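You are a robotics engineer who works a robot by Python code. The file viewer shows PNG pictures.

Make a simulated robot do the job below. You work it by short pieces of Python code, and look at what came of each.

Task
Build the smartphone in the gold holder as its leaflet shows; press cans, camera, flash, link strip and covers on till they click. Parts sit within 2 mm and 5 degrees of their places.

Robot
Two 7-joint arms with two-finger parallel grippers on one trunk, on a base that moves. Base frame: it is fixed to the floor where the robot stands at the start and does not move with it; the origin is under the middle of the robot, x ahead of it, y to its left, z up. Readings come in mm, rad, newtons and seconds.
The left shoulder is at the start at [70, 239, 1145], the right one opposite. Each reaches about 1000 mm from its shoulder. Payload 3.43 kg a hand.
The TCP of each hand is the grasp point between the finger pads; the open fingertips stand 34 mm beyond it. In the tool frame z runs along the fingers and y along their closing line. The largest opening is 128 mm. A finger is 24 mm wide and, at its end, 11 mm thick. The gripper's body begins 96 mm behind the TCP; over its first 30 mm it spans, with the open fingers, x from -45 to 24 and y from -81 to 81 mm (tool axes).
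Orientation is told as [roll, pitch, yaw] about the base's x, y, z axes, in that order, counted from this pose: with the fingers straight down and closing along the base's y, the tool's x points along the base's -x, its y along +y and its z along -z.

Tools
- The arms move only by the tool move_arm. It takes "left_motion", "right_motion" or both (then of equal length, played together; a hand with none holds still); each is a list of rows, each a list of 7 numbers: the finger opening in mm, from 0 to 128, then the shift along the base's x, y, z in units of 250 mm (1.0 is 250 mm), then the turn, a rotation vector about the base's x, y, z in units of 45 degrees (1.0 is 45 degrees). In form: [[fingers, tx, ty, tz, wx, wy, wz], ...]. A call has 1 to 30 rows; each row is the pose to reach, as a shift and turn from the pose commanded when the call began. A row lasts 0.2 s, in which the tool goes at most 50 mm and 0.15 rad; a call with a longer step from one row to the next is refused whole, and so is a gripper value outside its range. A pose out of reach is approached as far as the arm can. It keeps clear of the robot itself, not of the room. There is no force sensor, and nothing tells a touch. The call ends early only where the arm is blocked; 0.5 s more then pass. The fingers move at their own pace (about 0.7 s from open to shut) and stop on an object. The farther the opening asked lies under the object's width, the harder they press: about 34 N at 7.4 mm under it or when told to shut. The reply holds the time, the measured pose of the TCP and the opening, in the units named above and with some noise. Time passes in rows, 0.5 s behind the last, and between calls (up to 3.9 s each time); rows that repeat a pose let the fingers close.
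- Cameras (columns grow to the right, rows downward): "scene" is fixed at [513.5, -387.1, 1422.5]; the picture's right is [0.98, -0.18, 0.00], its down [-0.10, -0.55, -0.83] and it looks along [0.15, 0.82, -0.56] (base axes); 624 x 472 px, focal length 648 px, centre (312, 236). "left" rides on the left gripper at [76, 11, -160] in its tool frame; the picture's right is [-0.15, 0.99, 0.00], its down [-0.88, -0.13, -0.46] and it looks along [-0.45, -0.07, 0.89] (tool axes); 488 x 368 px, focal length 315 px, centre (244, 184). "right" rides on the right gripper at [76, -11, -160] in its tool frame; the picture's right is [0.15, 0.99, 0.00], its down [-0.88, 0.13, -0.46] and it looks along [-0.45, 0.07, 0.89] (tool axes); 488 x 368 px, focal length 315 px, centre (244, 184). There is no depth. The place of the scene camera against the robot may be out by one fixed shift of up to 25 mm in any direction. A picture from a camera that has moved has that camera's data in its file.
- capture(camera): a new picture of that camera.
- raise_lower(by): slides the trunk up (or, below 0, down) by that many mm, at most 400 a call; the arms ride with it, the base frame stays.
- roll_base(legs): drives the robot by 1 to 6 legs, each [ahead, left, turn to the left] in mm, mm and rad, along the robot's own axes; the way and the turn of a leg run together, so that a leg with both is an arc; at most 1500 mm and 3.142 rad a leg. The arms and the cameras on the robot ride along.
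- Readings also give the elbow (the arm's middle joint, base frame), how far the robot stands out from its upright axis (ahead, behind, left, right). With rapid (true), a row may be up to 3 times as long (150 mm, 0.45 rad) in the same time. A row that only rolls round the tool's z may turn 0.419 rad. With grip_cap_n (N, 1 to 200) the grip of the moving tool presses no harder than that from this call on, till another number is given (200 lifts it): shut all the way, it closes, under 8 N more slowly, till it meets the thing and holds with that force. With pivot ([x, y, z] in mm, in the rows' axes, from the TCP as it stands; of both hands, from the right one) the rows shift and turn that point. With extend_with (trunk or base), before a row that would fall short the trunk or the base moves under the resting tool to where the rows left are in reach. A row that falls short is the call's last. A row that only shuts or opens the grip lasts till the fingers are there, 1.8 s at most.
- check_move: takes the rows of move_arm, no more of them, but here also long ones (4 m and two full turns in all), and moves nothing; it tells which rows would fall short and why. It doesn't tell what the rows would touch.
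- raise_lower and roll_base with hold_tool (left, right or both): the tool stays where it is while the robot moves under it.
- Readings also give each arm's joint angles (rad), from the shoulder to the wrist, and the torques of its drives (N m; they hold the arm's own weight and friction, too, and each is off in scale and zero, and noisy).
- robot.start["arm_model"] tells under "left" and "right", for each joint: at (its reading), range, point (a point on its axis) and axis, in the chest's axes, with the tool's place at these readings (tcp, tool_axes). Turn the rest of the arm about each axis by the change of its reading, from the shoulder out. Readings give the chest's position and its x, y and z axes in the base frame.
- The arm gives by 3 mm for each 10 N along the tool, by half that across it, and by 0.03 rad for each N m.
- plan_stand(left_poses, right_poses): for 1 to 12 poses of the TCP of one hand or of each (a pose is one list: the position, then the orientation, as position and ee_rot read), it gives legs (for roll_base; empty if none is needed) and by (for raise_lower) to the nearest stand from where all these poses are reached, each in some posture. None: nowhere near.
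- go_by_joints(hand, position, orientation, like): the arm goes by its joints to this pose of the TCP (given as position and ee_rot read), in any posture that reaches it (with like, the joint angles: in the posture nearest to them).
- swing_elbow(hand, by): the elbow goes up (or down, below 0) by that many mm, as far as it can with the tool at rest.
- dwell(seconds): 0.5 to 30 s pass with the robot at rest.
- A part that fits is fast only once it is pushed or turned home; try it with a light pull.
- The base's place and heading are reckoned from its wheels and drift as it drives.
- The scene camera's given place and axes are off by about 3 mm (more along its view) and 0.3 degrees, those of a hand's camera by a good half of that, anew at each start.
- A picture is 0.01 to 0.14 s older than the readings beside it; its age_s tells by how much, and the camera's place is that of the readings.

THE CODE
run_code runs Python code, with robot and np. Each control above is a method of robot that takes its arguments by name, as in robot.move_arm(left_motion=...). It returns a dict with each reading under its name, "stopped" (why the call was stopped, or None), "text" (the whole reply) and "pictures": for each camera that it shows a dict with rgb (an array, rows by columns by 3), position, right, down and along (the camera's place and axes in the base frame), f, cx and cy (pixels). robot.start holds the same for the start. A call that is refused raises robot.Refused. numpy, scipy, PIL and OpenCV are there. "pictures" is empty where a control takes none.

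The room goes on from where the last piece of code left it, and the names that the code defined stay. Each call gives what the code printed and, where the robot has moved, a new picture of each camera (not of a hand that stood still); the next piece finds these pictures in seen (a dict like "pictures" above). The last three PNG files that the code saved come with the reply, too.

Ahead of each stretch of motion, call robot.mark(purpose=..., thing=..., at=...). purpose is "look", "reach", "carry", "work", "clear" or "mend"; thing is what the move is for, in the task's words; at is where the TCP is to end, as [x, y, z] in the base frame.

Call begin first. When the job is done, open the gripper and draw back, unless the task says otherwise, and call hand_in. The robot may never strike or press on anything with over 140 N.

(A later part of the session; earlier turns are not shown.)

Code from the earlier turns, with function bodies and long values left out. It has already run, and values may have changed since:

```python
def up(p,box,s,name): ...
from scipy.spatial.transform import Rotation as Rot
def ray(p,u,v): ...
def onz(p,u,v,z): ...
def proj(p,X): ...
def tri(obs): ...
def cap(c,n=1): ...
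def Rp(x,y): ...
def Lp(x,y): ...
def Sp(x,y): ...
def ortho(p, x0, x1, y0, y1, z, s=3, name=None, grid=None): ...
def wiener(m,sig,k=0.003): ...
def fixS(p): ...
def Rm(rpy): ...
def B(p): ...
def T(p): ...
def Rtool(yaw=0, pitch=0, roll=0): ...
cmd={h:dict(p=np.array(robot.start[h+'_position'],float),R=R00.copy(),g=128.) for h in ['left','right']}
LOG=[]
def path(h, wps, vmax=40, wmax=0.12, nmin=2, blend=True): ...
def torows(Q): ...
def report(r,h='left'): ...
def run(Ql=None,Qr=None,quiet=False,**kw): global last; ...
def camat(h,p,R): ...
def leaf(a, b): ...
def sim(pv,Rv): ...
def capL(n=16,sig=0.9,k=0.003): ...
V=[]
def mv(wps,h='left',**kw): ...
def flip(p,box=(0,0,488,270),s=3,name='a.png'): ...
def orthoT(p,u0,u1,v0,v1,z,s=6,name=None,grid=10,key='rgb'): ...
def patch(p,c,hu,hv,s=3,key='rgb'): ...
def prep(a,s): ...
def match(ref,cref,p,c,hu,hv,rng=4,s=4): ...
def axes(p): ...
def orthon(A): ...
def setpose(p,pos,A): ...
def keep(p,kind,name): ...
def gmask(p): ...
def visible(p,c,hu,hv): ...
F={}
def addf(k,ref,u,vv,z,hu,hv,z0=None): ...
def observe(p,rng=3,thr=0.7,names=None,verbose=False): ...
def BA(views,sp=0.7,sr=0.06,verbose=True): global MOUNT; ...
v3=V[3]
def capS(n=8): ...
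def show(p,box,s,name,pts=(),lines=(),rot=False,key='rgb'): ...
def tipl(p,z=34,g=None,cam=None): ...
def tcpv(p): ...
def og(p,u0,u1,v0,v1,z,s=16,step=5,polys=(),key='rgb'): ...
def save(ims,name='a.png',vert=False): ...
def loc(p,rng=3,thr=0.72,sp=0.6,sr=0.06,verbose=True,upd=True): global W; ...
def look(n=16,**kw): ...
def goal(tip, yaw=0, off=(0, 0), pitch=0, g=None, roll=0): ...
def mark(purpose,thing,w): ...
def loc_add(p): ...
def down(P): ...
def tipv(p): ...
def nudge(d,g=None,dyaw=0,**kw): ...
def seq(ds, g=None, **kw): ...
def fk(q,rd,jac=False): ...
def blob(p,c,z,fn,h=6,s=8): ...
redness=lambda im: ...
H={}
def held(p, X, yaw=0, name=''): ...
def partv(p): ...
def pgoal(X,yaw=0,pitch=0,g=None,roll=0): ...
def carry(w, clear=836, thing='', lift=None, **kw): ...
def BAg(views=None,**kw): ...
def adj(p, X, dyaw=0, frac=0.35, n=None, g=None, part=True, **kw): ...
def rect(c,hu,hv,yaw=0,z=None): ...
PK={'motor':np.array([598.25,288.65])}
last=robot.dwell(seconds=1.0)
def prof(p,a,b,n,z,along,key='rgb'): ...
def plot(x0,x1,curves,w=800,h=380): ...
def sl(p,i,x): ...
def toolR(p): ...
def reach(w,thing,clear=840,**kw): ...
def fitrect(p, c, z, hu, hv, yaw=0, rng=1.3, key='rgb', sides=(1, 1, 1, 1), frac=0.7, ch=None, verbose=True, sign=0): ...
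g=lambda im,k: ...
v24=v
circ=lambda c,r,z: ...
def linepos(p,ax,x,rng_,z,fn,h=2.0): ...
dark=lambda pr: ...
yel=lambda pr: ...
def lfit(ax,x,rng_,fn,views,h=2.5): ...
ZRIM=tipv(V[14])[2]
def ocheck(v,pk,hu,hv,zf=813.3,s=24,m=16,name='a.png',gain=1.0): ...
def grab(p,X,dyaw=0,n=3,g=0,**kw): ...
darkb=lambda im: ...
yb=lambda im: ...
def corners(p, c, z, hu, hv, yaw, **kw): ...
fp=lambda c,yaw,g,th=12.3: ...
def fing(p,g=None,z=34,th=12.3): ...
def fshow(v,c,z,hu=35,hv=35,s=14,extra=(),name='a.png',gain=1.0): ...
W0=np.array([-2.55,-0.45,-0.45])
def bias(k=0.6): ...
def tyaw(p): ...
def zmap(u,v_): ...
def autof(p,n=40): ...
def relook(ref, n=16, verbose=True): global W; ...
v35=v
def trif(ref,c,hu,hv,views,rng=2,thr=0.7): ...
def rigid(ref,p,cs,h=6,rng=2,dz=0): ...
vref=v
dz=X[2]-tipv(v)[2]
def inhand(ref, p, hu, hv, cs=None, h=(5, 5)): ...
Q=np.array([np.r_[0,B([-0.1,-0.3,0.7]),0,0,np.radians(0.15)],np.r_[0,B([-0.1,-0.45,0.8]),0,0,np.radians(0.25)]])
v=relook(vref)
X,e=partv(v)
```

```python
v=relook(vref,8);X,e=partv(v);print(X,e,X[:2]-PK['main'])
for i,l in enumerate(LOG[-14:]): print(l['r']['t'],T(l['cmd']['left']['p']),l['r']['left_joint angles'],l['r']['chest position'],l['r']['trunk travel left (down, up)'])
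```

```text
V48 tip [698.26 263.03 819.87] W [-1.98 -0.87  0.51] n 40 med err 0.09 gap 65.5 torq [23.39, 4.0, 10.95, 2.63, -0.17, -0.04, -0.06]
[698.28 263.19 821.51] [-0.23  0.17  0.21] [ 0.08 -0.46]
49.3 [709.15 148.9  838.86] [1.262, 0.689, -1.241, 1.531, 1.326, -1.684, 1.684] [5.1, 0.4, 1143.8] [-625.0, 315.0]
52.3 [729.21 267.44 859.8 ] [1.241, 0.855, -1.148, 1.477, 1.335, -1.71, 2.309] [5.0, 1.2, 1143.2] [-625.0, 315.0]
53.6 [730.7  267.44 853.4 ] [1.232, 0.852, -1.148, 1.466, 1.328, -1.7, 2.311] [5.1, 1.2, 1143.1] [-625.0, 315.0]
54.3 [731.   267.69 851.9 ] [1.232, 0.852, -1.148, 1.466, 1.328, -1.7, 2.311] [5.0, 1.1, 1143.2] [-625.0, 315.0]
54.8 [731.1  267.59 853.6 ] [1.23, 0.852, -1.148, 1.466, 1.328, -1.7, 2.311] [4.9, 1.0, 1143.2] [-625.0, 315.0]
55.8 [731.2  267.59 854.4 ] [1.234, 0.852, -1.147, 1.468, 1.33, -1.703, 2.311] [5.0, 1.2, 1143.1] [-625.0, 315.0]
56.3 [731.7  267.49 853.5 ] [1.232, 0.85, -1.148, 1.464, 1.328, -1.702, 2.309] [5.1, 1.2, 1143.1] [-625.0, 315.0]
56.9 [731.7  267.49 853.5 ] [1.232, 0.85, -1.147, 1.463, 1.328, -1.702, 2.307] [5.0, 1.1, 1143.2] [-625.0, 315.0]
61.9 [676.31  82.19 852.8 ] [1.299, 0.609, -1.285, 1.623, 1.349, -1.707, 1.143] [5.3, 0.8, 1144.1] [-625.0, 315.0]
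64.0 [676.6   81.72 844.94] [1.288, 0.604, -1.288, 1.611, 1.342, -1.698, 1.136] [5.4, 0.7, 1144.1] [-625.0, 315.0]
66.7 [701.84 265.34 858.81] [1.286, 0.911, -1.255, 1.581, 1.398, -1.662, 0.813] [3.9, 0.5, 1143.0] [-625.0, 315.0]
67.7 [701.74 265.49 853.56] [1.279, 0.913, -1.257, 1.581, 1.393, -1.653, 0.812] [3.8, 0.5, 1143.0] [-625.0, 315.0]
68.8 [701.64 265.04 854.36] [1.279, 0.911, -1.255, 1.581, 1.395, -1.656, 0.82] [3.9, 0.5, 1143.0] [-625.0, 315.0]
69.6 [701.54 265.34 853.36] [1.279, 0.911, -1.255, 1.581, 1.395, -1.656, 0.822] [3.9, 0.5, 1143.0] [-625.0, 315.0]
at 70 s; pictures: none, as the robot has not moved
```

```python
r=seq([[0.02,0.4,-0.6]])
v=relook(vref);X,e=partv(v);print(X,e,X[:2]-PK['main'])
```

```text
V49 tip [698.24 263.05 819.65] W [-2.02 -1.26  0.88] n 40 med err 0.12 gap 65.5 torq [23.42, 4.06, 11.05, 2.64, -0.12, -0.04, -0.07]
[698.26 263.21 821.28] [-0.22  0.17  0.21] [ 0.06 -0.44]
at 70 s; pictures: scene
```

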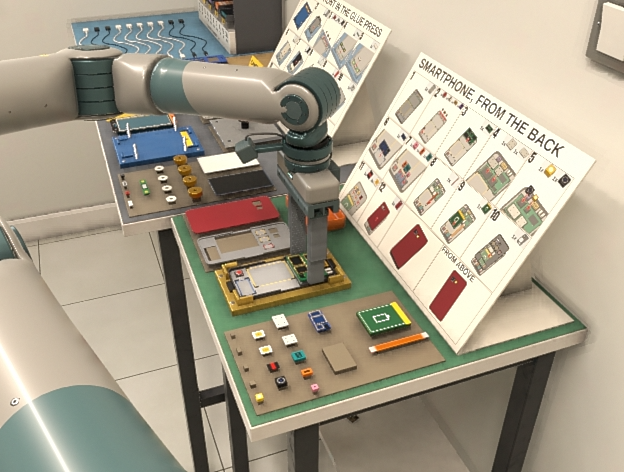

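```python
v=relook(vref,8);X,e=partv(v);print(X,e,X[:2]-PK['main']);print(last['text'])
```

```text
V50 tip [698.24 263.06 819.65] W [-2.02 -1.25  0.88] n 40 med err 0.12 gap 65.5 torq [23.42, 4.06, 11.05, 2.64, -0.12, -0.04, -0.07]
[698.26 263.21 821.28] [-0.22  0.17  0.21] [ 0.06 -0.44]
t: 69.8
left_position: [640.3, 385.5, 854.6]
left_ee_rot: [0.0, 0.004, 0.187]
left_finger_gap: 65.5
left_joint angles: [1.279, 0.911, -1.255, 1.581, 1.395, -1.656, 0.822]
left_joint torques: [23.42, 4.06, 11.05, 2.64, -0.12, -0.04, -0.07]
left_elbow: [348.2, 558.4, 1071.5]
right_position: [350.9, -59.6, 938.1]
right_ee_rot: [-0.002, 0.002, 0.001]
right_finger_gap: 128.1
right_joint angles: [1.599, 0.384, -1.484, 2.454, -1.478, 1.614, -1.068]
right_joint torques: [22.77, 0.21, 6.72, -2.05, 0.01, 0.38, 0.01]
right_elbow: [479.7, -371.2, 1157.8]
left joints allow a turn about the tool's z of: [3.84, -2.094]
trunk travel left (down, up): [-625.0, 315.0]
robot x, y, heading: [2.1, -1.2, 0.001]
stands out: [696.0, 299.0, 641.0, 443.0]
chest position: [3.9, 0.5, 1143.0]
chest axes: [[1.0, 0.0, -0.0041], [0.0, 1.0, -0.0012], [0.0041, 0.0012, 1.0]]
at 70 s; pictures: none, as the robot has not moved
```

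```python
r=seq([[0.1,-0.15,-0.9],[0.1,-0.15,-0.9]])
v=relook(vref);X,e=partv(v);print(X,e,X[:2]-PK['main'],r['t'])
```

```text
V51 tip [698.06 263.11 818.81] W [-2.31 -1.05  0.95] n 40 med err 0.09 gap 65.5 torq [22.51, 3.99, 10.55, 2.51, -0.14, -0.07, -0.08]
[698.08 263.27 820.45] [-0.22  0.14  0.22] [-0.12 -0.38] 70.3
at 70 s; pictures: scene
```

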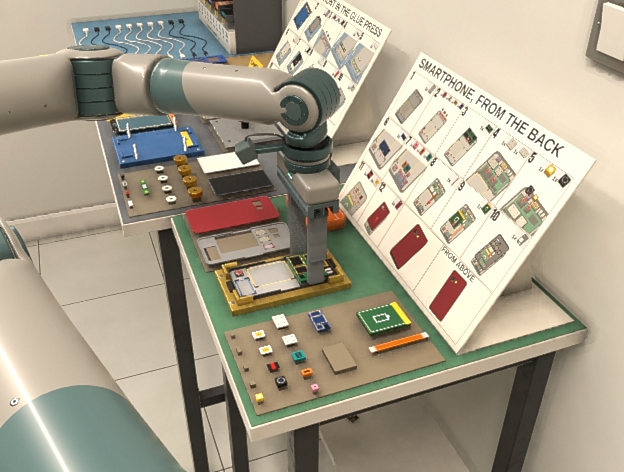

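```python
X,e=partv(v)
A=[]
for (a,b) in [(226,236),(292,302)]:
    cs=[(prof(p,(0,a),(0,b),101,813.3,[(u,0) for u in np.arange(677.5,681,.25)])[:,0],p['name']+sl(p,1,(a+b)/2)) for p in (v24,V[29],v35)]
    cs.append((prof(v,(0,a),(0,b),101,X[2],[(u,0) for u in np.arange(677.5,682,.25)])[:,1]*1.5,'board now'))
    cs.append((prof(V[42],(0,a-263.27+79.95),(0,b-263.27+79.95),101,811.35,[(u,0) for u in np.arange(652,656,.25)])[:,0]*1.5,'board on stand (R)'))
    A.append(plot(a,b,cs,h=500))
save(A)
save([og(v,670,692,222,242,X[2],34),og(v,670,692,286,306,X[2],34)],'b.png')
```

```text
at 70 s; pictures: a.png, b.png
```

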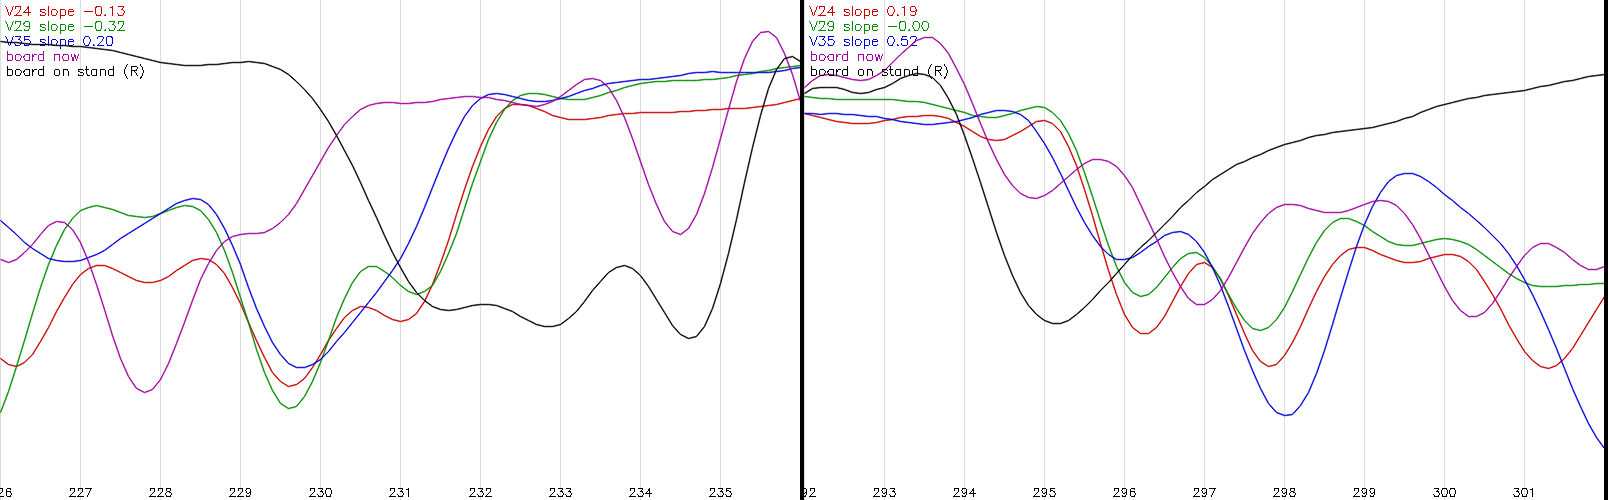

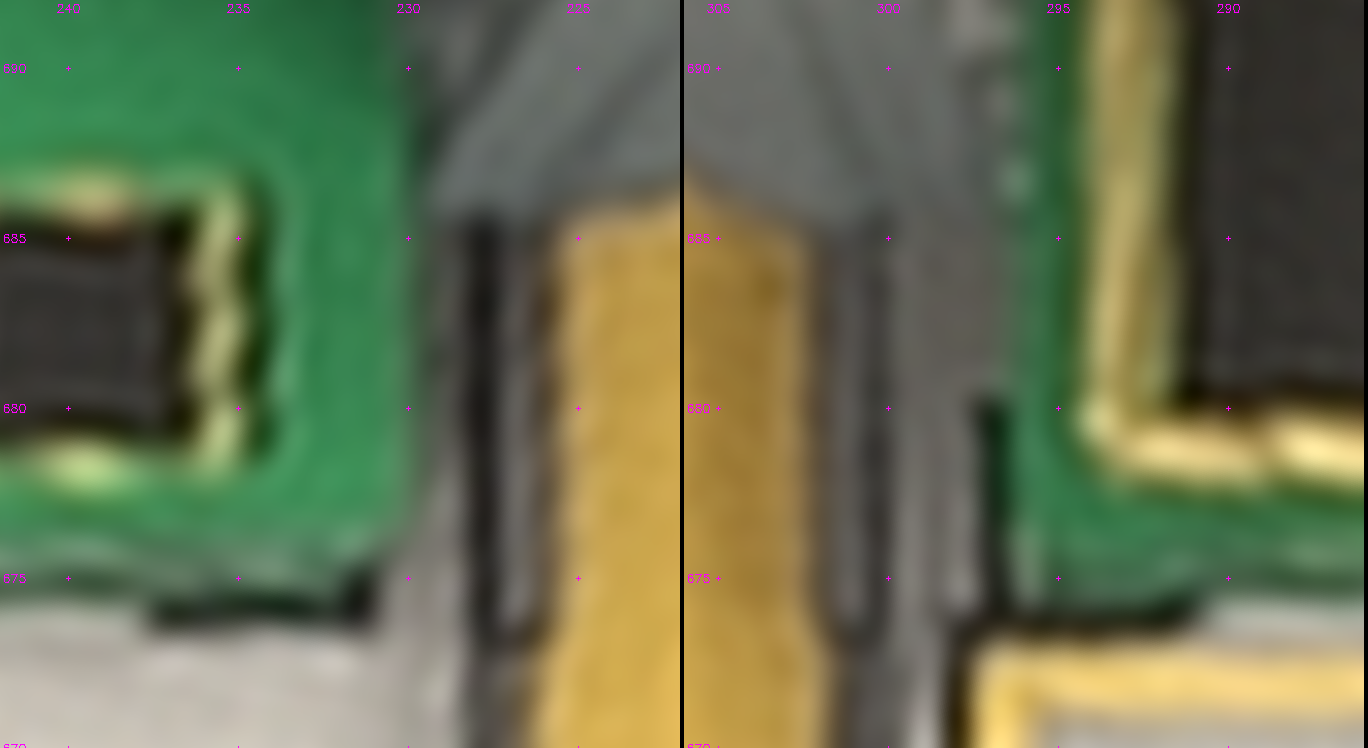

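```python
PK['main']=np.array([698.2,263.85])
r=seq([[0.05,0.2,1.3],[0.05,0.25,1.3]])
v=relook(vref);X,e=partv(v);print(X,e,X[:2]-PK['main'],r['t'],r['left_joint angles'])
```

```text
V52 tip [697.99 263.14 818.86] W [-2.42 -1.28 -0.31] n 40 med err 0.10 gap 65.5 torq [24.09, 4.03, 10.74, 2.71, 0.02, -0.27, -0.02]
[698.02 263.3  820.49] [-0.2   0.16  0.21] [-0.18 -0.55] 70.8 [1.278, 0.911, -1.253, 1.583, 1.393, -1.655, 0.822]
at 71 s; pictures: scene
```

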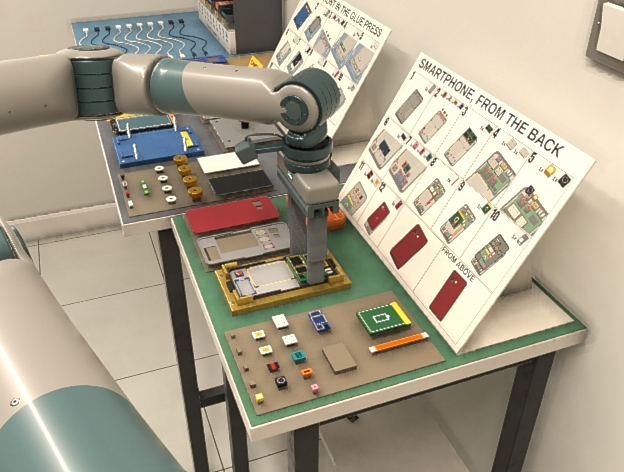

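```python
last=robot.dwell(seconds=1.0)
v=relook(vref,8);X,e=partv(v);print(X,e,X[:2]-PK['main'],last['t'],last['left_joint angles'])
```

```text
V53 tip [697.89 263.24 819.36] W [-2.51 -1.18  0.19] n 40 med err 0.10 gap 65.5 torq [23.99, 3.15, 10.96, 2.27, -0.09, -0.11, -0.06]
[697.92 263.39 820.99] [-0.21  0.17  0.22] [-0.28 -0.46] 71.8 [1.278, 0.911, -1.253, 1.583, 1.395, -1.656, 0.822]
at 72 s; pictures: scene
```

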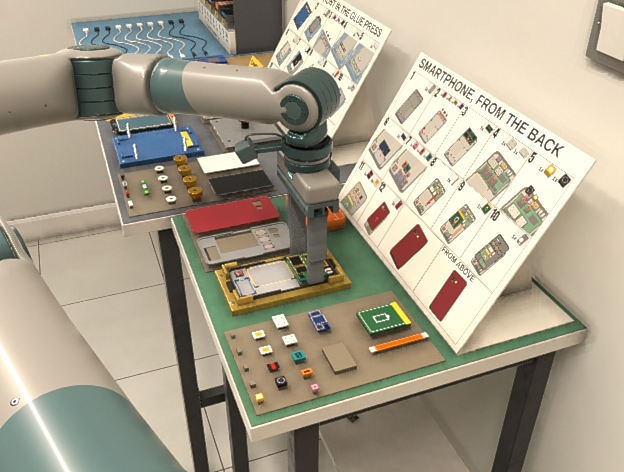

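```python
def settle(s=0.6):
    global last
    last=robot.dwell(seconds=s);return last
r=seq([[0.2,0.5,0]]);settle(0.8)
v=relook(vref,8);X,e=partv(v);print(X,e,X[:2]-PK['main'],last['t'],last['left_joint angles'])
```

```text
V54 tip [698.08 264.32 818.85] W [-2.52 -0.6  -0.31] n 40 med err 0.11 gap 65.5 torq [23.79, 3.91, 10.96, 2.32, -0.07, -0.15, -0.06]
[698.1  264.47 820.49] [-0.21  0.19  0.21] [-0.1   0.62] 73.1 [1.278, 0.913, -1.253, 1.581, 1.393, -1.655, 0.819]
at 73 s; pictures: scene
```

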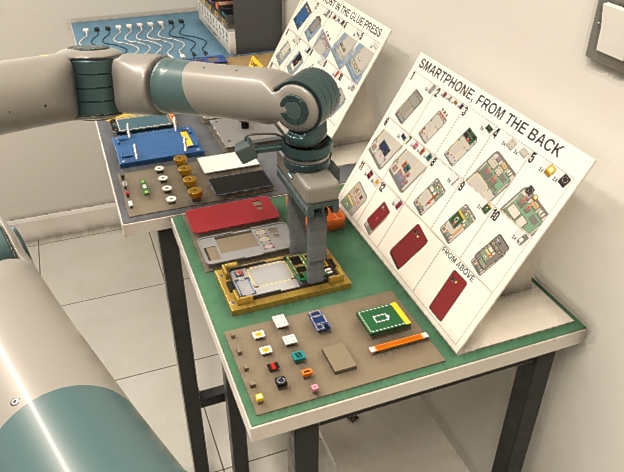

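```python
def fine(du,dv,dz=0,dyaw=0,g=None,wait=0.7,**kw):
    # sub-millimetre shift of the fingertips by turning about the wrist centre
    c=cmd['left'];zt=c['R'][:,2];d=B([du,dv,0]);rv=np.cross(zt,d)/270.+np.array([0,0,np.radians(dyaw)])
    sh=(Rot.from_rotvec(rv).as_matrix()-np.eye(3))@(zt*236)+np.array([0,0,dz])
    r=run(np.array([np.r_[c['g'] if g is None else g,sh,rv]]),quiet=True,**kw)
    if wait: settle(wait)
    return r
fine(0.1,-0.55)
v=relook(vref,8);X,e=partv(v);print(X,e,X[:2]-PK['main'],last['t'],last['left_joint angles'])
q=np.array([l['r']['left_joint angles'] for l in LOG])
for j in range(7):
    best=max((abs(np.exp(2j*np.pi*np.unique(q[:,j])/s_).mean()),s_) for s_ in np.arange(0.00125,0.004,0.000001));print(j,len(np.unique(q[:,j])),best)
```

```text
V55 tip [698.08 264.3  818.88] W [-2.61 -0.14 -0.28] n 40 med err 0.11 gap 65.5 torq [23.87, 3.32, 10.88, 2.26, -0.1, -0.1, -0.06]
[698.1  264.45 820.52] [-0.2   0.18  0.21] [-0.1  0.6] 74.0 [1.278, 0.913, -1.253, 1.581, 1.393, -1.655, 0.819]
0 29 (np.float64(0.6161817920389036), np.float64(0.0023379999999999087))
1 28 (np.float64(0.6833943140624774), np.float64(0.0023409999999999083))
2 24 (np.float64(0.5983433629577426), np.float64(0.002342999999999908))
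3 35 (np.float64(0.5467094543829832), np.float64(0.002342999999999908))
4 30 (np.float64(0.6507384484474928), np.float64(0.0023379999999999087))
5 33 (np.float64(0.5569193624474692), np.float64(0.0023299999999999094))
6 34 (np.float64(0.5340723157129116), np.float64(0.0023419999999999084))
at 74 s; pictures: scene
```

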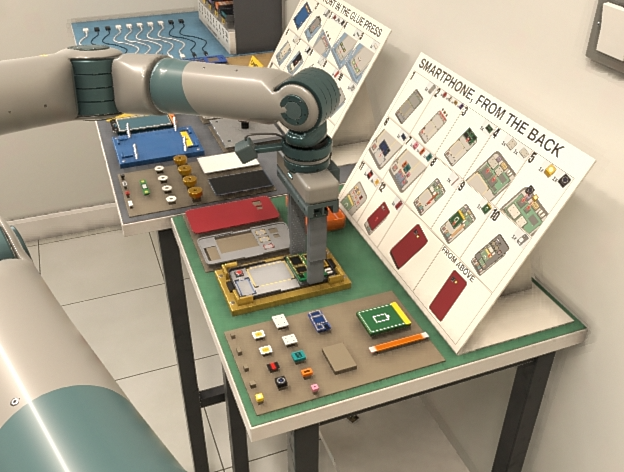

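```python
fine(0.03,-0.2)
v=relook(vref,8);X,e=partv(v);print(X,e,X[:2]-PK['main'],last['t'],last['left_joint angles'])
print(fk(last['left_joint angles'],last,True)*0.00234)
```

```text
V56 tip [698.45 263.09 819.45] W [-2.51 -1.03  0.28] n 40 med err 0.11 gap 65.5 torq [23.59, 3.78, 11.05, 2.32, -0.09, -0.12, -0.08]
[698.46 263.25 821.09] [-0.43 -0.24  0.21] [ 0.26 -0.6 ] 75.2 [1.276, 0.915, -1.251, 1.588, 1.391, -1.649, 0.822]
[[ 0.74 -0.05  0.49 -0.41 -0.46  0.43  0.  ]
 [-0.14  1.52 -0.3  -0.63 -0.43 -0.46  0.  ]
 [ 1.33  0.1   0.85  0.15 -0.    0.   -0.  ]
 [-0.    0.   -0.   -0.   -0.   -0.   -0.  ]
 [-0.   -0.   -0.   -0.    0.   -0.    0.  ]
 [-0.    0.    0.   -0.   -0.   -0.    0.  ]]
at 75 s; pictures: scene
```

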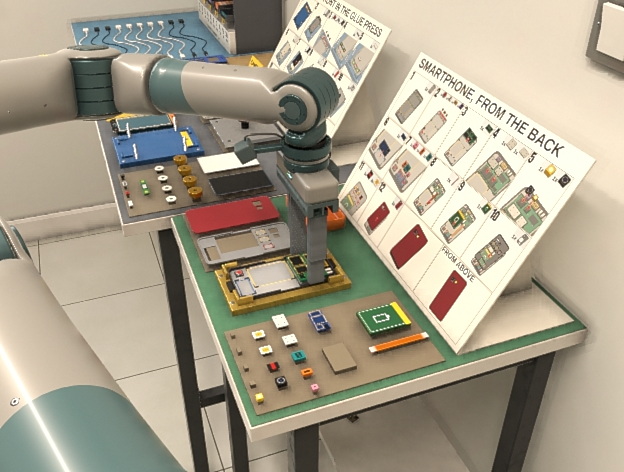

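```python
r=seq([[-0.2,0.45,-1.0]]);settle(0.7)
v=relook(vref,8);X,e=partv(v);print(X,e,X[:2]-PK['main'],last['t'],last['left_joint angles'])
```

```text
V57 tip [698.56 264.08 818.77] W [-2.22 -0.59  0.6 ] n 40 med err 0.13 gap 65.5 torq [22.28, 3.38, 9.74, 1.98, -0.13, -0.23, -0.05]
[698.57 264.24 820.41] [-0.27 -0.27  0.2 ] [0.37 0.39] 76.6 [1.274, 0.916, -1.251, 1.587, 1.389, -1.649, 0.82]
at 77 s; pictures: scene
```

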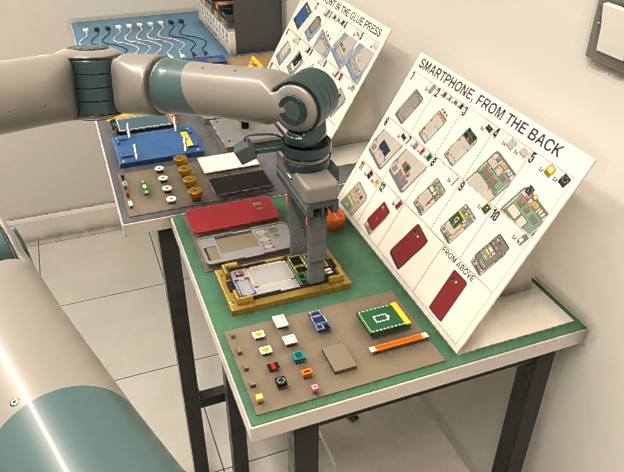

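```python
r=seq([[0,0,0,70.5]])
v=relook(vref)
save([og(v,665,735,218,310,815.4,15,polys=[(rect((698.25,263.72),22,33),(255,255,0))])])
f_,th=rigid(V[42],dict(v,position=v['position']-B([698.25-672.85,263.72-79.92,4.05])),[(683.5,66,811.5),(683.5,56,811.5),(670,86,812.3),(656,104,812.3),(685,99,812.3),(685,82,812.3),(657,58,812.3),(656,80,812.3)])
print(f_((672.85,79.92))-[672.85,79.92],th-0.55)
```

```text
V58 tip [698.47 263.83 818.74] W [-2.27 -0.86  0.58] n 40 med err 0.10 gap 70.5 torq [21.79, 3.5, 9.66, 2.27, -0.16, -0.27, -0.03]
n 8 rot 0.45 shift [-0.08 -0.02] scale 0.9966 res 0.27
[-0.09 -0.01] -0.10072300358410685
at 77 s; pictures: scene, left, a.png
```

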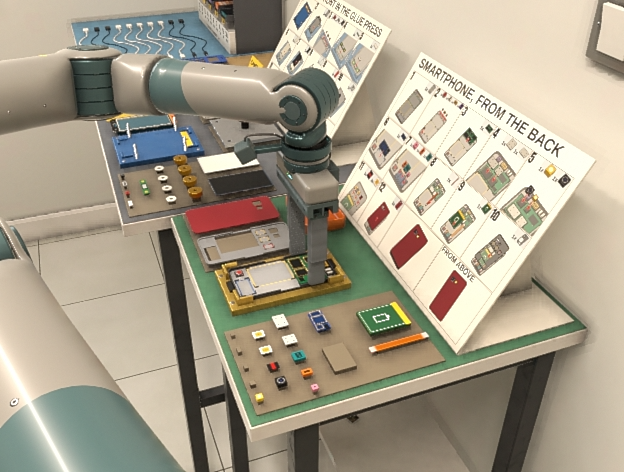

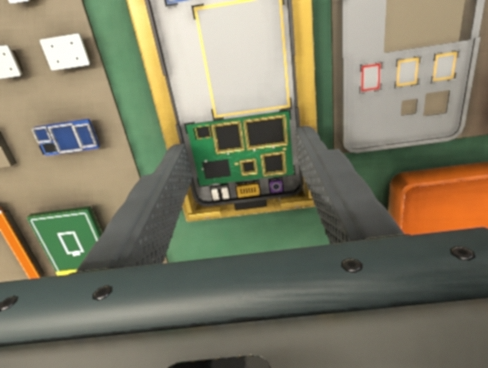

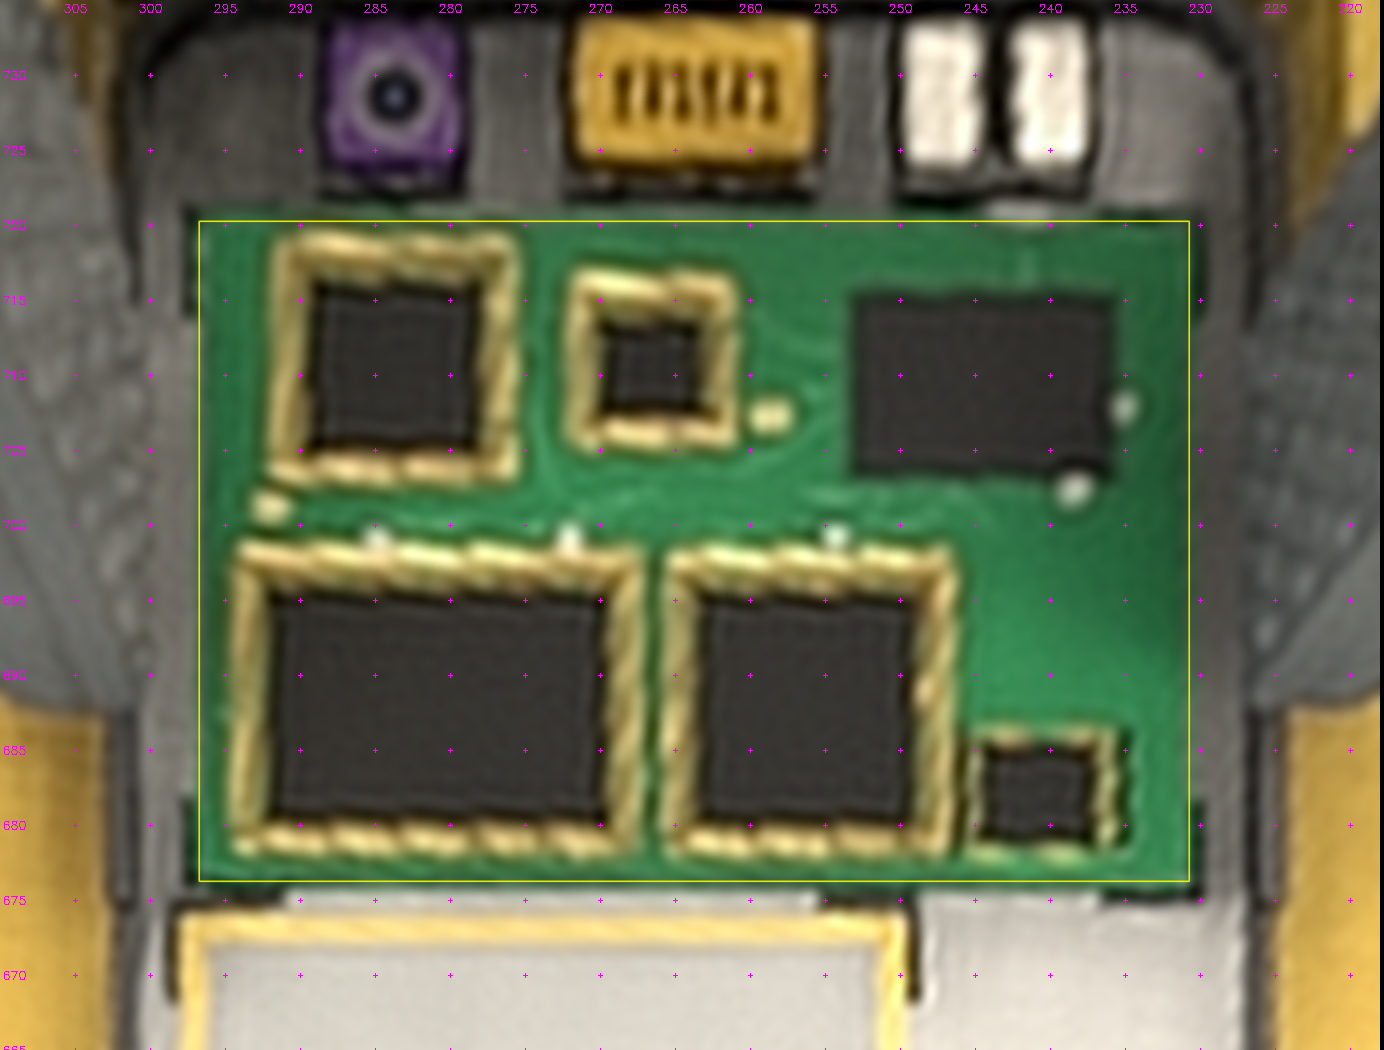

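```python
vB=v;H.clear()
for k,(u,vv,z,hu,hv) in {'b_chip':(709.6,244.6,815.4,8,10),'b_conn':(682,240,816,5,6),'b_cam':(711,283.8,816,9,9),'b_fl':(711,266.5,816,7,7),'p_purple':(728,283.7,817.4,4,4),'p_white':(728,243.75,817.4,4,6)}.items(): addf(k,vB,u,vv,z,hu,hv,815.4 if u<720 else 817.4)
for p in (V[42],V[33],v3):
    fitrect(p,(623.8,128.8),811,8.5,8,ch=(-1,-1,-1));fitrect(p,(623.8,168.8),811,8.5,12,ch=(-1,-1,-1))
W=W0.copy()
w=goal([623.8,128.8,816.5],0,g=21)
r=reach(w,'small can')
v=look()
fshow(v,(623.8,128.8),811,22,35,16,extra=[(rect((623.8,128.8),8.5,8),(0,255,0))])
```

```text
V42 edges [8.62 9.04 7.78 8.84] centre [623.59 128.27] size 17.663580975850664 16.613724223088738
   V42 edges [ 8.67  8.98 11.67 13.  ] centre [623.64 168.13] size 17.649207746597057 24.67266217212721
   V33 edges [8.69 8.88 7.71 8.84] centre [623.71 128.23] size 17.578347791523797 16.54791686422353
   V33 edges [ 8.76  8.97 11.8  12.94] centre [623.7  168.23] size 17.72540860354458 24.736710199633606
   V3 edges [8.63 9.21 8.31 8.71] centre [623.51 128.6 ] size 17.83965206157208 17.020962469983985
   V3 edges [ 8.57  9.15 12.05 12.77] centre [623.51 168.44] size 17.721263542285996 24.82009786966266
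V59 tip [623.51 126.88 816.13] W [-2.85 -2.25 -0.82] dcam [-0.66  1.52  0.77] [0.03 0.04 0.03] tcpread-vis [3.42 1.   0.27] rot [-0.2  -0.01 -0.22] gap 38.0
    sim1:0.06 sim2:0.03 sd:0.19 cam:0.11 canS:0.10 orange:0.07 pink:0.06 pk_sub1:0.09 pk_sub2:0.15 pk_bat:0.14 pk_bat2:0.08 matNR:0.24
at 81 s; pictures: scene, left, a.png
```

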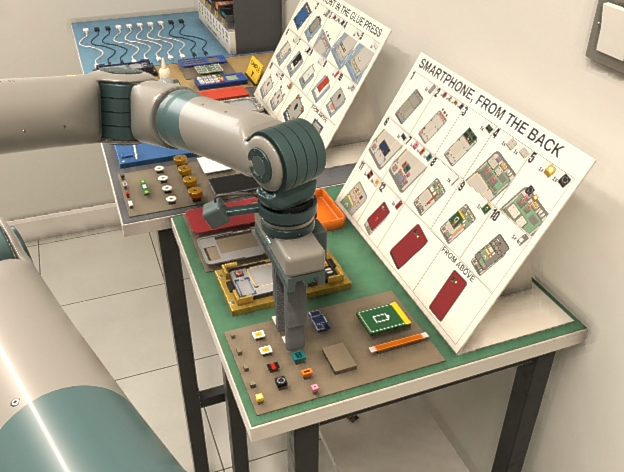

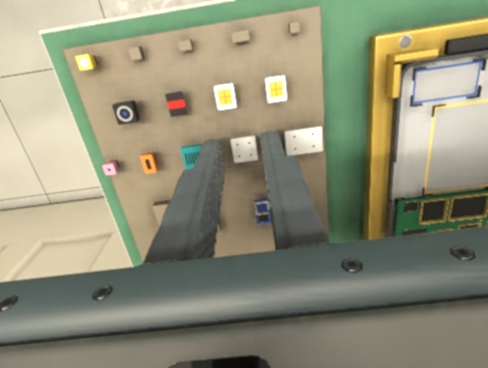

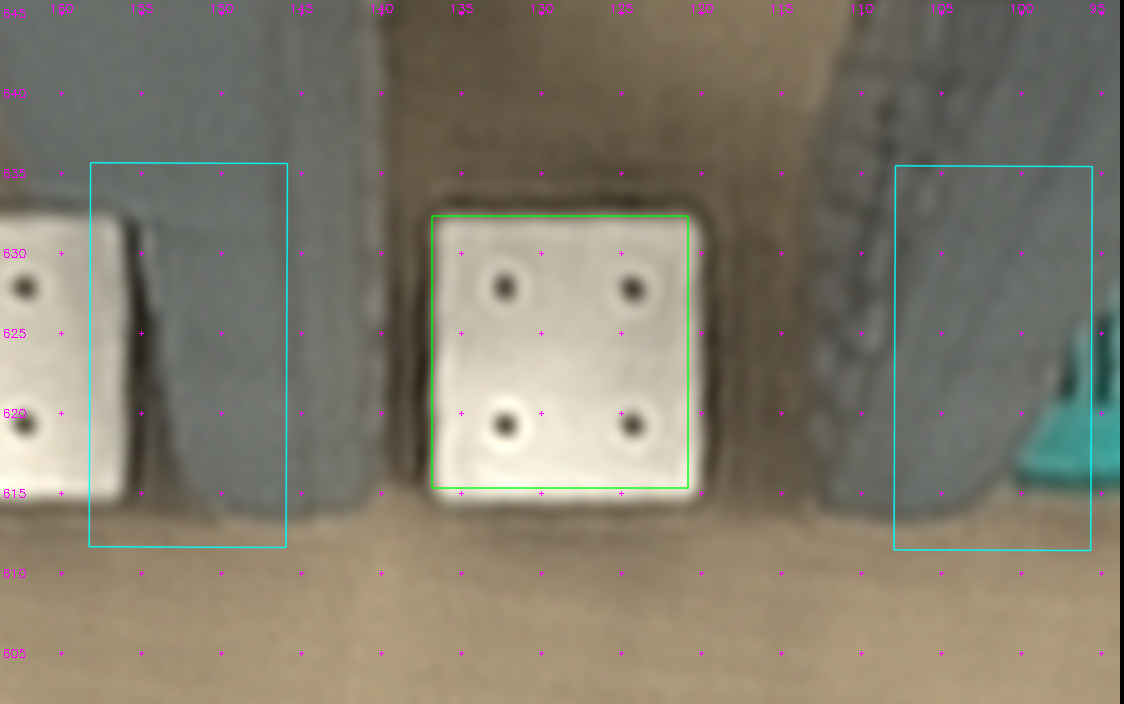

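```python
settle(0.6)
v=look(12);vpre=v
assert v['gap']<23
dots=lambda p,c,z,hu,hv:[blob(p,(c[0]+a*hu,c[1]+b*hv),z,darkb,1.6)[:2] for a in(1,-1) for b in(1,-1)]
D=dots(v,(623.57,128.3),811,4.25,4);print(D,np.mean(D,0))
r=grab(v,np.array([*np.mean(D,0),810.7])+bias(0.6),grip_cap_n=12)
F['canS']['alive']=False
v=look()
D=dots(v,(623.57,tipv(v)[1]),811,4.25,4);print(D,np.mean(D,0))
fshow(v,(623.6,128.3),811,22,35,16,extra=[(rect((623.57,128.3),8.5,8),(0,255,0))])
```

```text
V60 tip [623.98 126.72 816.16] W [-2.34 -2.41 -0.8 ] dcam [-1.13 -0.35 -0.53] [-0.02  0.06 -0.03] tcpread-vis [ 2.76  0.88 -0.15] rot [-0.21  0.05 -0.2 ] gap 22.7
    sim1:0.02 sim2:0.02 sd:0.34 cam:0.05 canS:0.14 orange:0.06 pink:0.07 pk_sub1:0.07 pk_sub2:0.12 pk_bat:0.07 pk_bat2:0.02 matNR:0.19
[array([627.82, 132.28]), array([627.85, 124.36]), array([619.31, 132.37]), array([619.41, 124.4 ])] [623.6  128.35]
V61 tip [623.32 128.02 811.12] W [-2.62 -1.8  -0.17] dcam [-1.07  0.84 -1.22] [-0.04  0.07  0.01] tcpread-vis [2.49 0.36 1.08] rot [ 0.17  0.25 -0.18] gap 15.5
    sim1:0.20 sim2:0.17 sd:0.31 cam:0.01 orange:0.05 pink:0.08 pk_sub1:0.22 pk_sub2:0.05 pk_bat:0.09 pk_bat2:0.07 matNR:0.22 b_conn:0.36
[array([627.95, 132.15]), array([628.07, 123.96]), array([619.44, 132.17]), array([619.45, 124.01])] [623.73 128.07]
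at 83 s; pictures: scene, left, a.png
```

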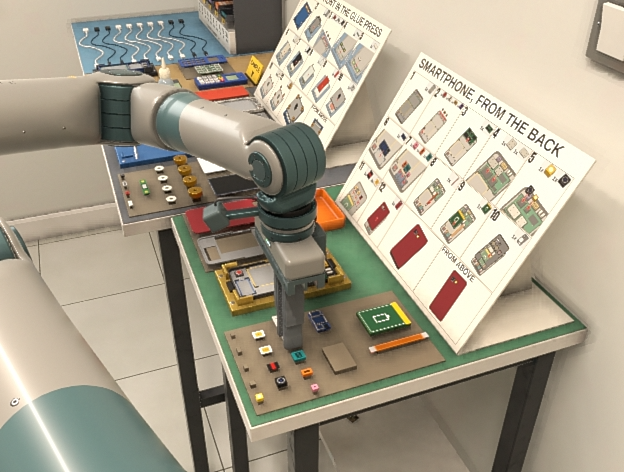

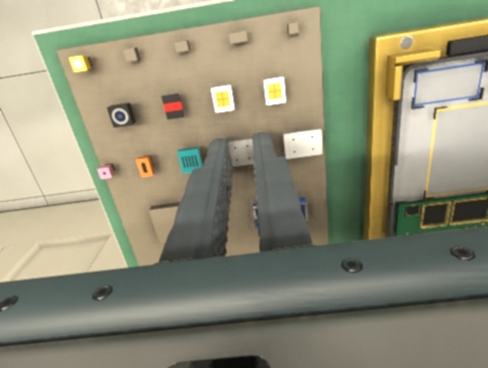

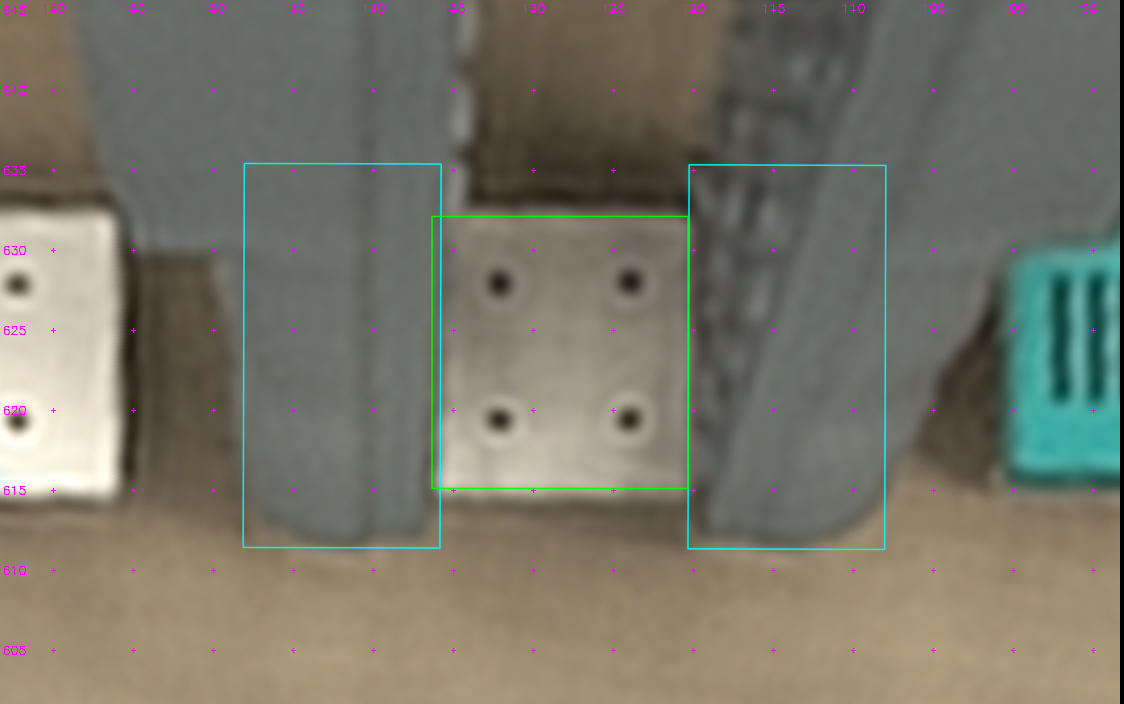

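```python
held(v,[623.73,128.07,811.0],yaw=0,name='canS');H['size']=(8.5,8)
def inner(p,c,z,hu,hv,rng=1.2):
    return fitrect(p,c,z,hu,hv,ch=(1,1,0),rng=rng)[1]
def outer(p,c,z,hu,hv,rng=1.0,ch=(-1,0,0)):
    return fitrect(p,c,z,hu,hv,ch=ch,rng=rng)[1]
for nm,c,hu,hv in [('canL',(688.2,280.8),7.4,11),('canS',(688.2,256),7.4,7),('cam',(710.6,283.8),5.5,5.5),('flash',(710.6,266.6),3,3),('conn',(682,239.8),3,3.3)]:
    print(nm);inner(vB,c,815.2,hu,hv);outer(vB,c,816,hu+2.9,hv+2.8)
print(T(vB['position']))
w=pgoal([688.3,256.0,825.0],0)
mark('carry','small can',w)
r=run(carry(w,840),quiet=True)
v=look();vref=v
ocheck(v,np.array([688.3,256.0]),8.5,8,zf=815.3,m=14,s=20)
```

```text
in hand at [-0.41  0.05 34.12]
canL
   V58 edges [ 7.55  8.25 11.36 11.38] centre [687.85 280.79] size 15.802764469119225 22.74287730498535
   V58 edges [10.15 10.24 13.76 13.71] centre [688.16 280.82] size 20.385996121430022 27.475071999547907
canS
   V58 edges [7.29 8.39 7.66 7.14] centre [687.65 256.26] size 15.67802190767474 14.800199308006661
   V58 edges [ 9.95 10.37  9.96  9.55] centre [687.99 256.2 ] size 20.322826503852397 19.504624139001677
cam
   V58 edges [5.64 5.89 5.78 6.  ] centre [710.48 283.69] size 11.532145815034267 11.781641252205578
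   V58 edges [8.4  8.12 8.16 8.35] centre [710.74 283.71] size 16.512874487924847 16.504311643433375
flash
   V58 edges [2.98 3.53 3.36 3.39] centre [710.33 266.59] size 6.512622245600165 6.746659678288465
   V58 edges [5.94 5.54 5.68 5.7 ] centre [710.8  266.59] size 11.478699067276612 11.380368596263812
conn
   V58 edges [3.44 3.23 4.35 3.03] centre [682.11 240.46] size 6.67224058998389 7.375489864904489
   V58 edges [5.05 4.95 5.81 5.94] centre [682.05 239.74] size 10.0 11.750258730872847
[ 623.49  276.47 1012.7 ]
V62 tip [688.46 257.13 825.77] W [-1.88 -0.55  0.48] dcam [-0.06  1.09 -0.29] [ 0.08  0.03 -0.06] tcpread-vis [1.73 0.71 1.23] rot [-0.12  0.28 -0.21] gap 15.5
    canL:0.17 pk_sub2:0.11 pk_bat:0.19 pk_bat4:0.41 sdpk:0.18 simpk:0.08 flhole:0.15 stripEnd:0.09 simpk2:0.40 simpk1:0.04 sdpk1:0.20 camhole:0.08 bat_icon:0.07 bat_c:0.11 sub_mid:0.09
part [688.87 257.18 825.65] ang [-0.29  0.03 -0.03] err [0.57 1.18] torq [23.12, 3.9, 10.76, 2.68, -0.17, -0.05, -0.03]
at 85 s; pictures: scene, left, a.png
```

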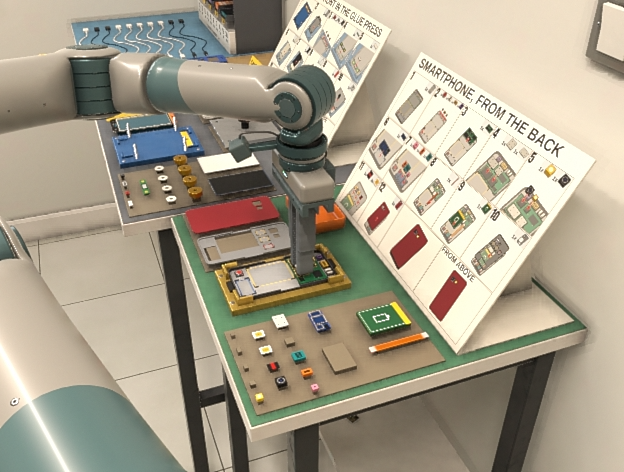

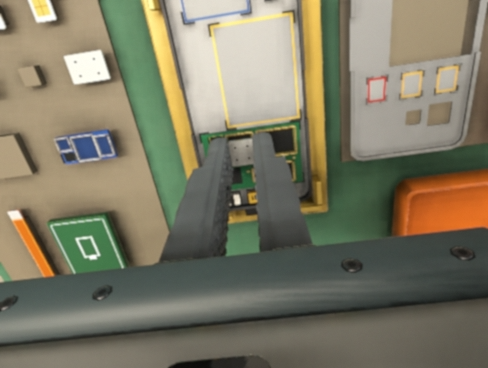

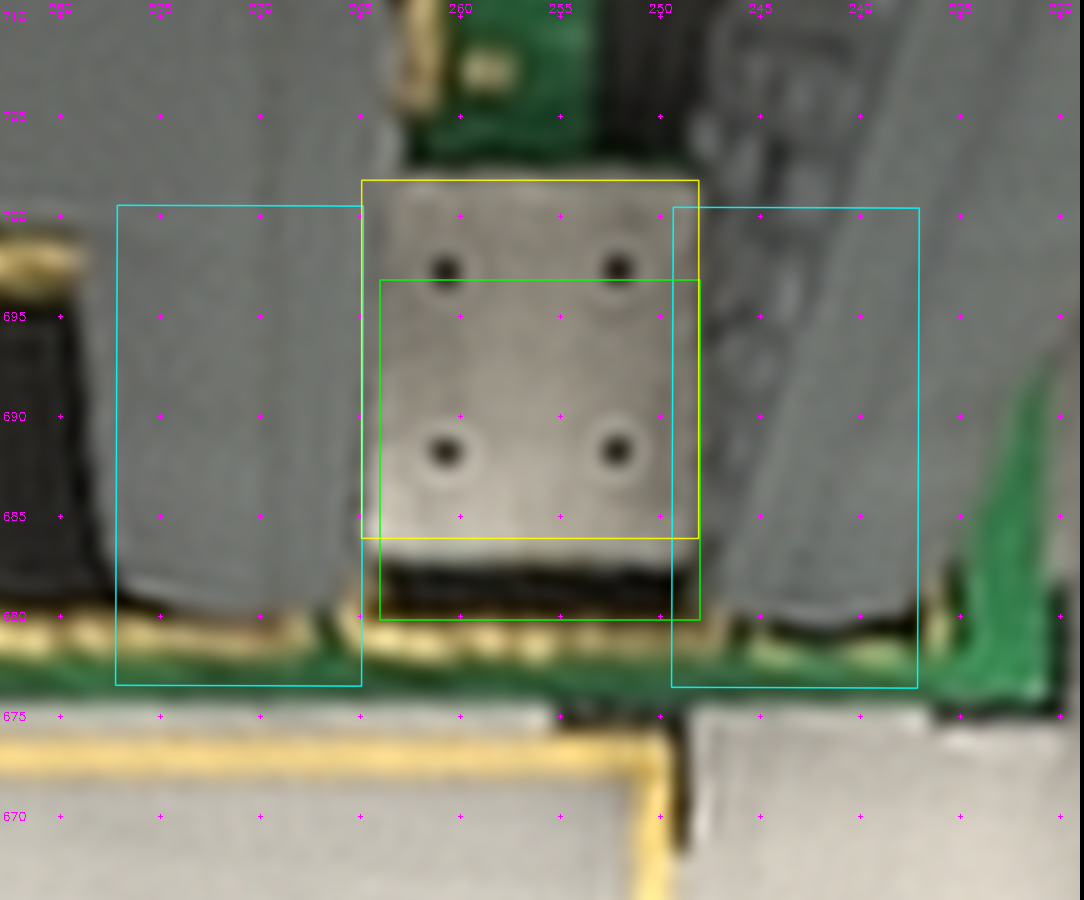

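```python
PK.update(canS=np.array([687.85,256.25]),canL=np.array([687.85,280.8]),cam=np.array([710.42,283.7]),flash=np.array([710.4,266.6]),connM=np.array([681.8,239.75]))
ZPH=815.5;W0=np.array([-2.3,-0.6,-0.1])
r=adj(v,np.array([*PK['canS'],819.4])+bias(0.6),n=4);settle(0.5)
v=relook(vref,12)
ocheck(v,PK['canS'],8.5,8,zf=816.9,m=8,s=22)
```

```text
V63 tip [687.17 255.82 818.65] W [-2.4  -0.98 -0.74] n 40 med err 0.09 gap 15.5 torq [23.06, 4.08, 10.89, 2.32, -0.07, -0.15, -0.05]
part [687.59 255.87 818.53] ang [-0.25  0.02 -0.02] err [-0.26 -0.38] torq [23.06, 4.08, 10.89, 2.32, -0.07, -0.15, -0.05]
at 87 s; pictures: scene, left, a.png
```

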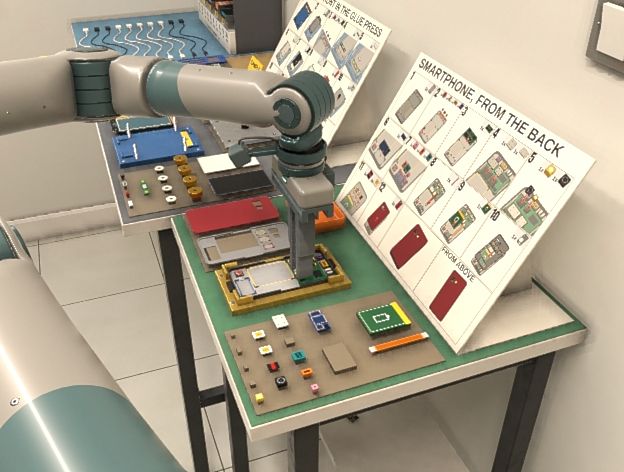

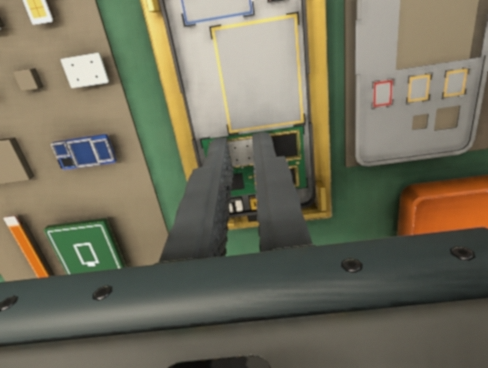

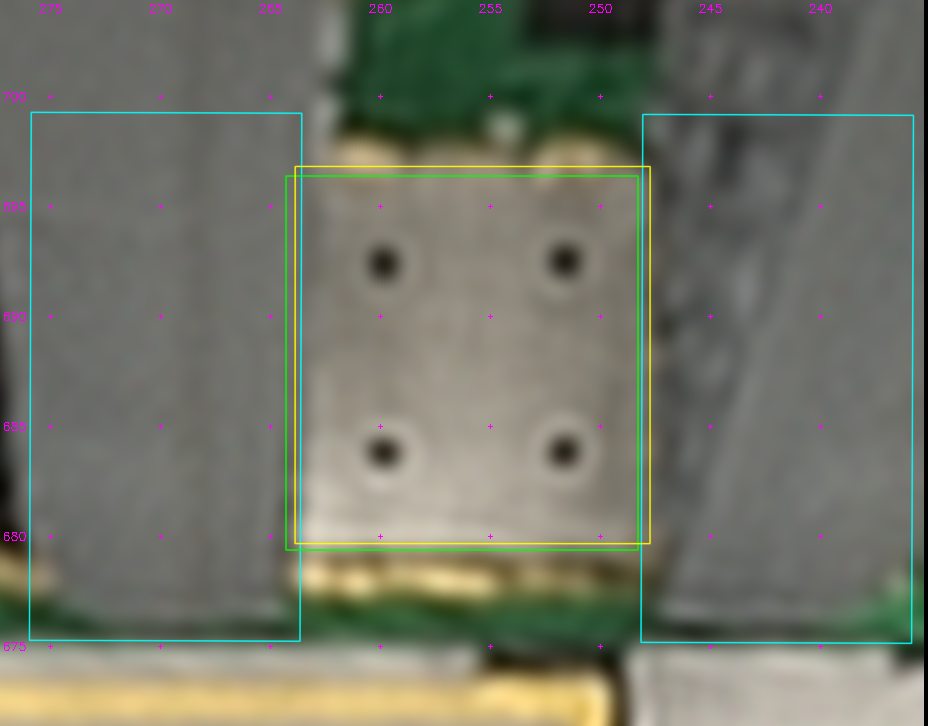

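```python
r=seq([[0,0,0,20.5]]);settle(0.5)
v=relook(vref,12)
def dotsc(p,c,z,hu,hv):
    D=np.array(dots(p,c,z,hu,hv));print(p['name'],'dots',D.ravel(),'centre',D.mean(0),'span',(D[:2,0]-D[2:,0]).mean().round(2),(D[::2,1]-D[1::2,1]).mean().round(2));return D.mean(0)
dotsc(v,PK['canS'],817.2,4.25,4);vrel=v
save([og(v,672,704,238,275,817.2,24,polys=[rect(PK['canS'],8.5,8)])])
```

```text
V64 tip [686.98 255.98 819.34] W [-2.57 -0.81 -0.05] n 39 med err 0.11 gap 20.6 torq [23.58, 3.78, 10.97, 2.29, -0.09, -0.11, -0.05]
V64 dots [692.29 259.91 692.51 251.7  683.77 259.88 683.89 251.74] centre [688.11 255.81] span 8.57 8.18
at 88 s; pictures: scene, left, a.png
```

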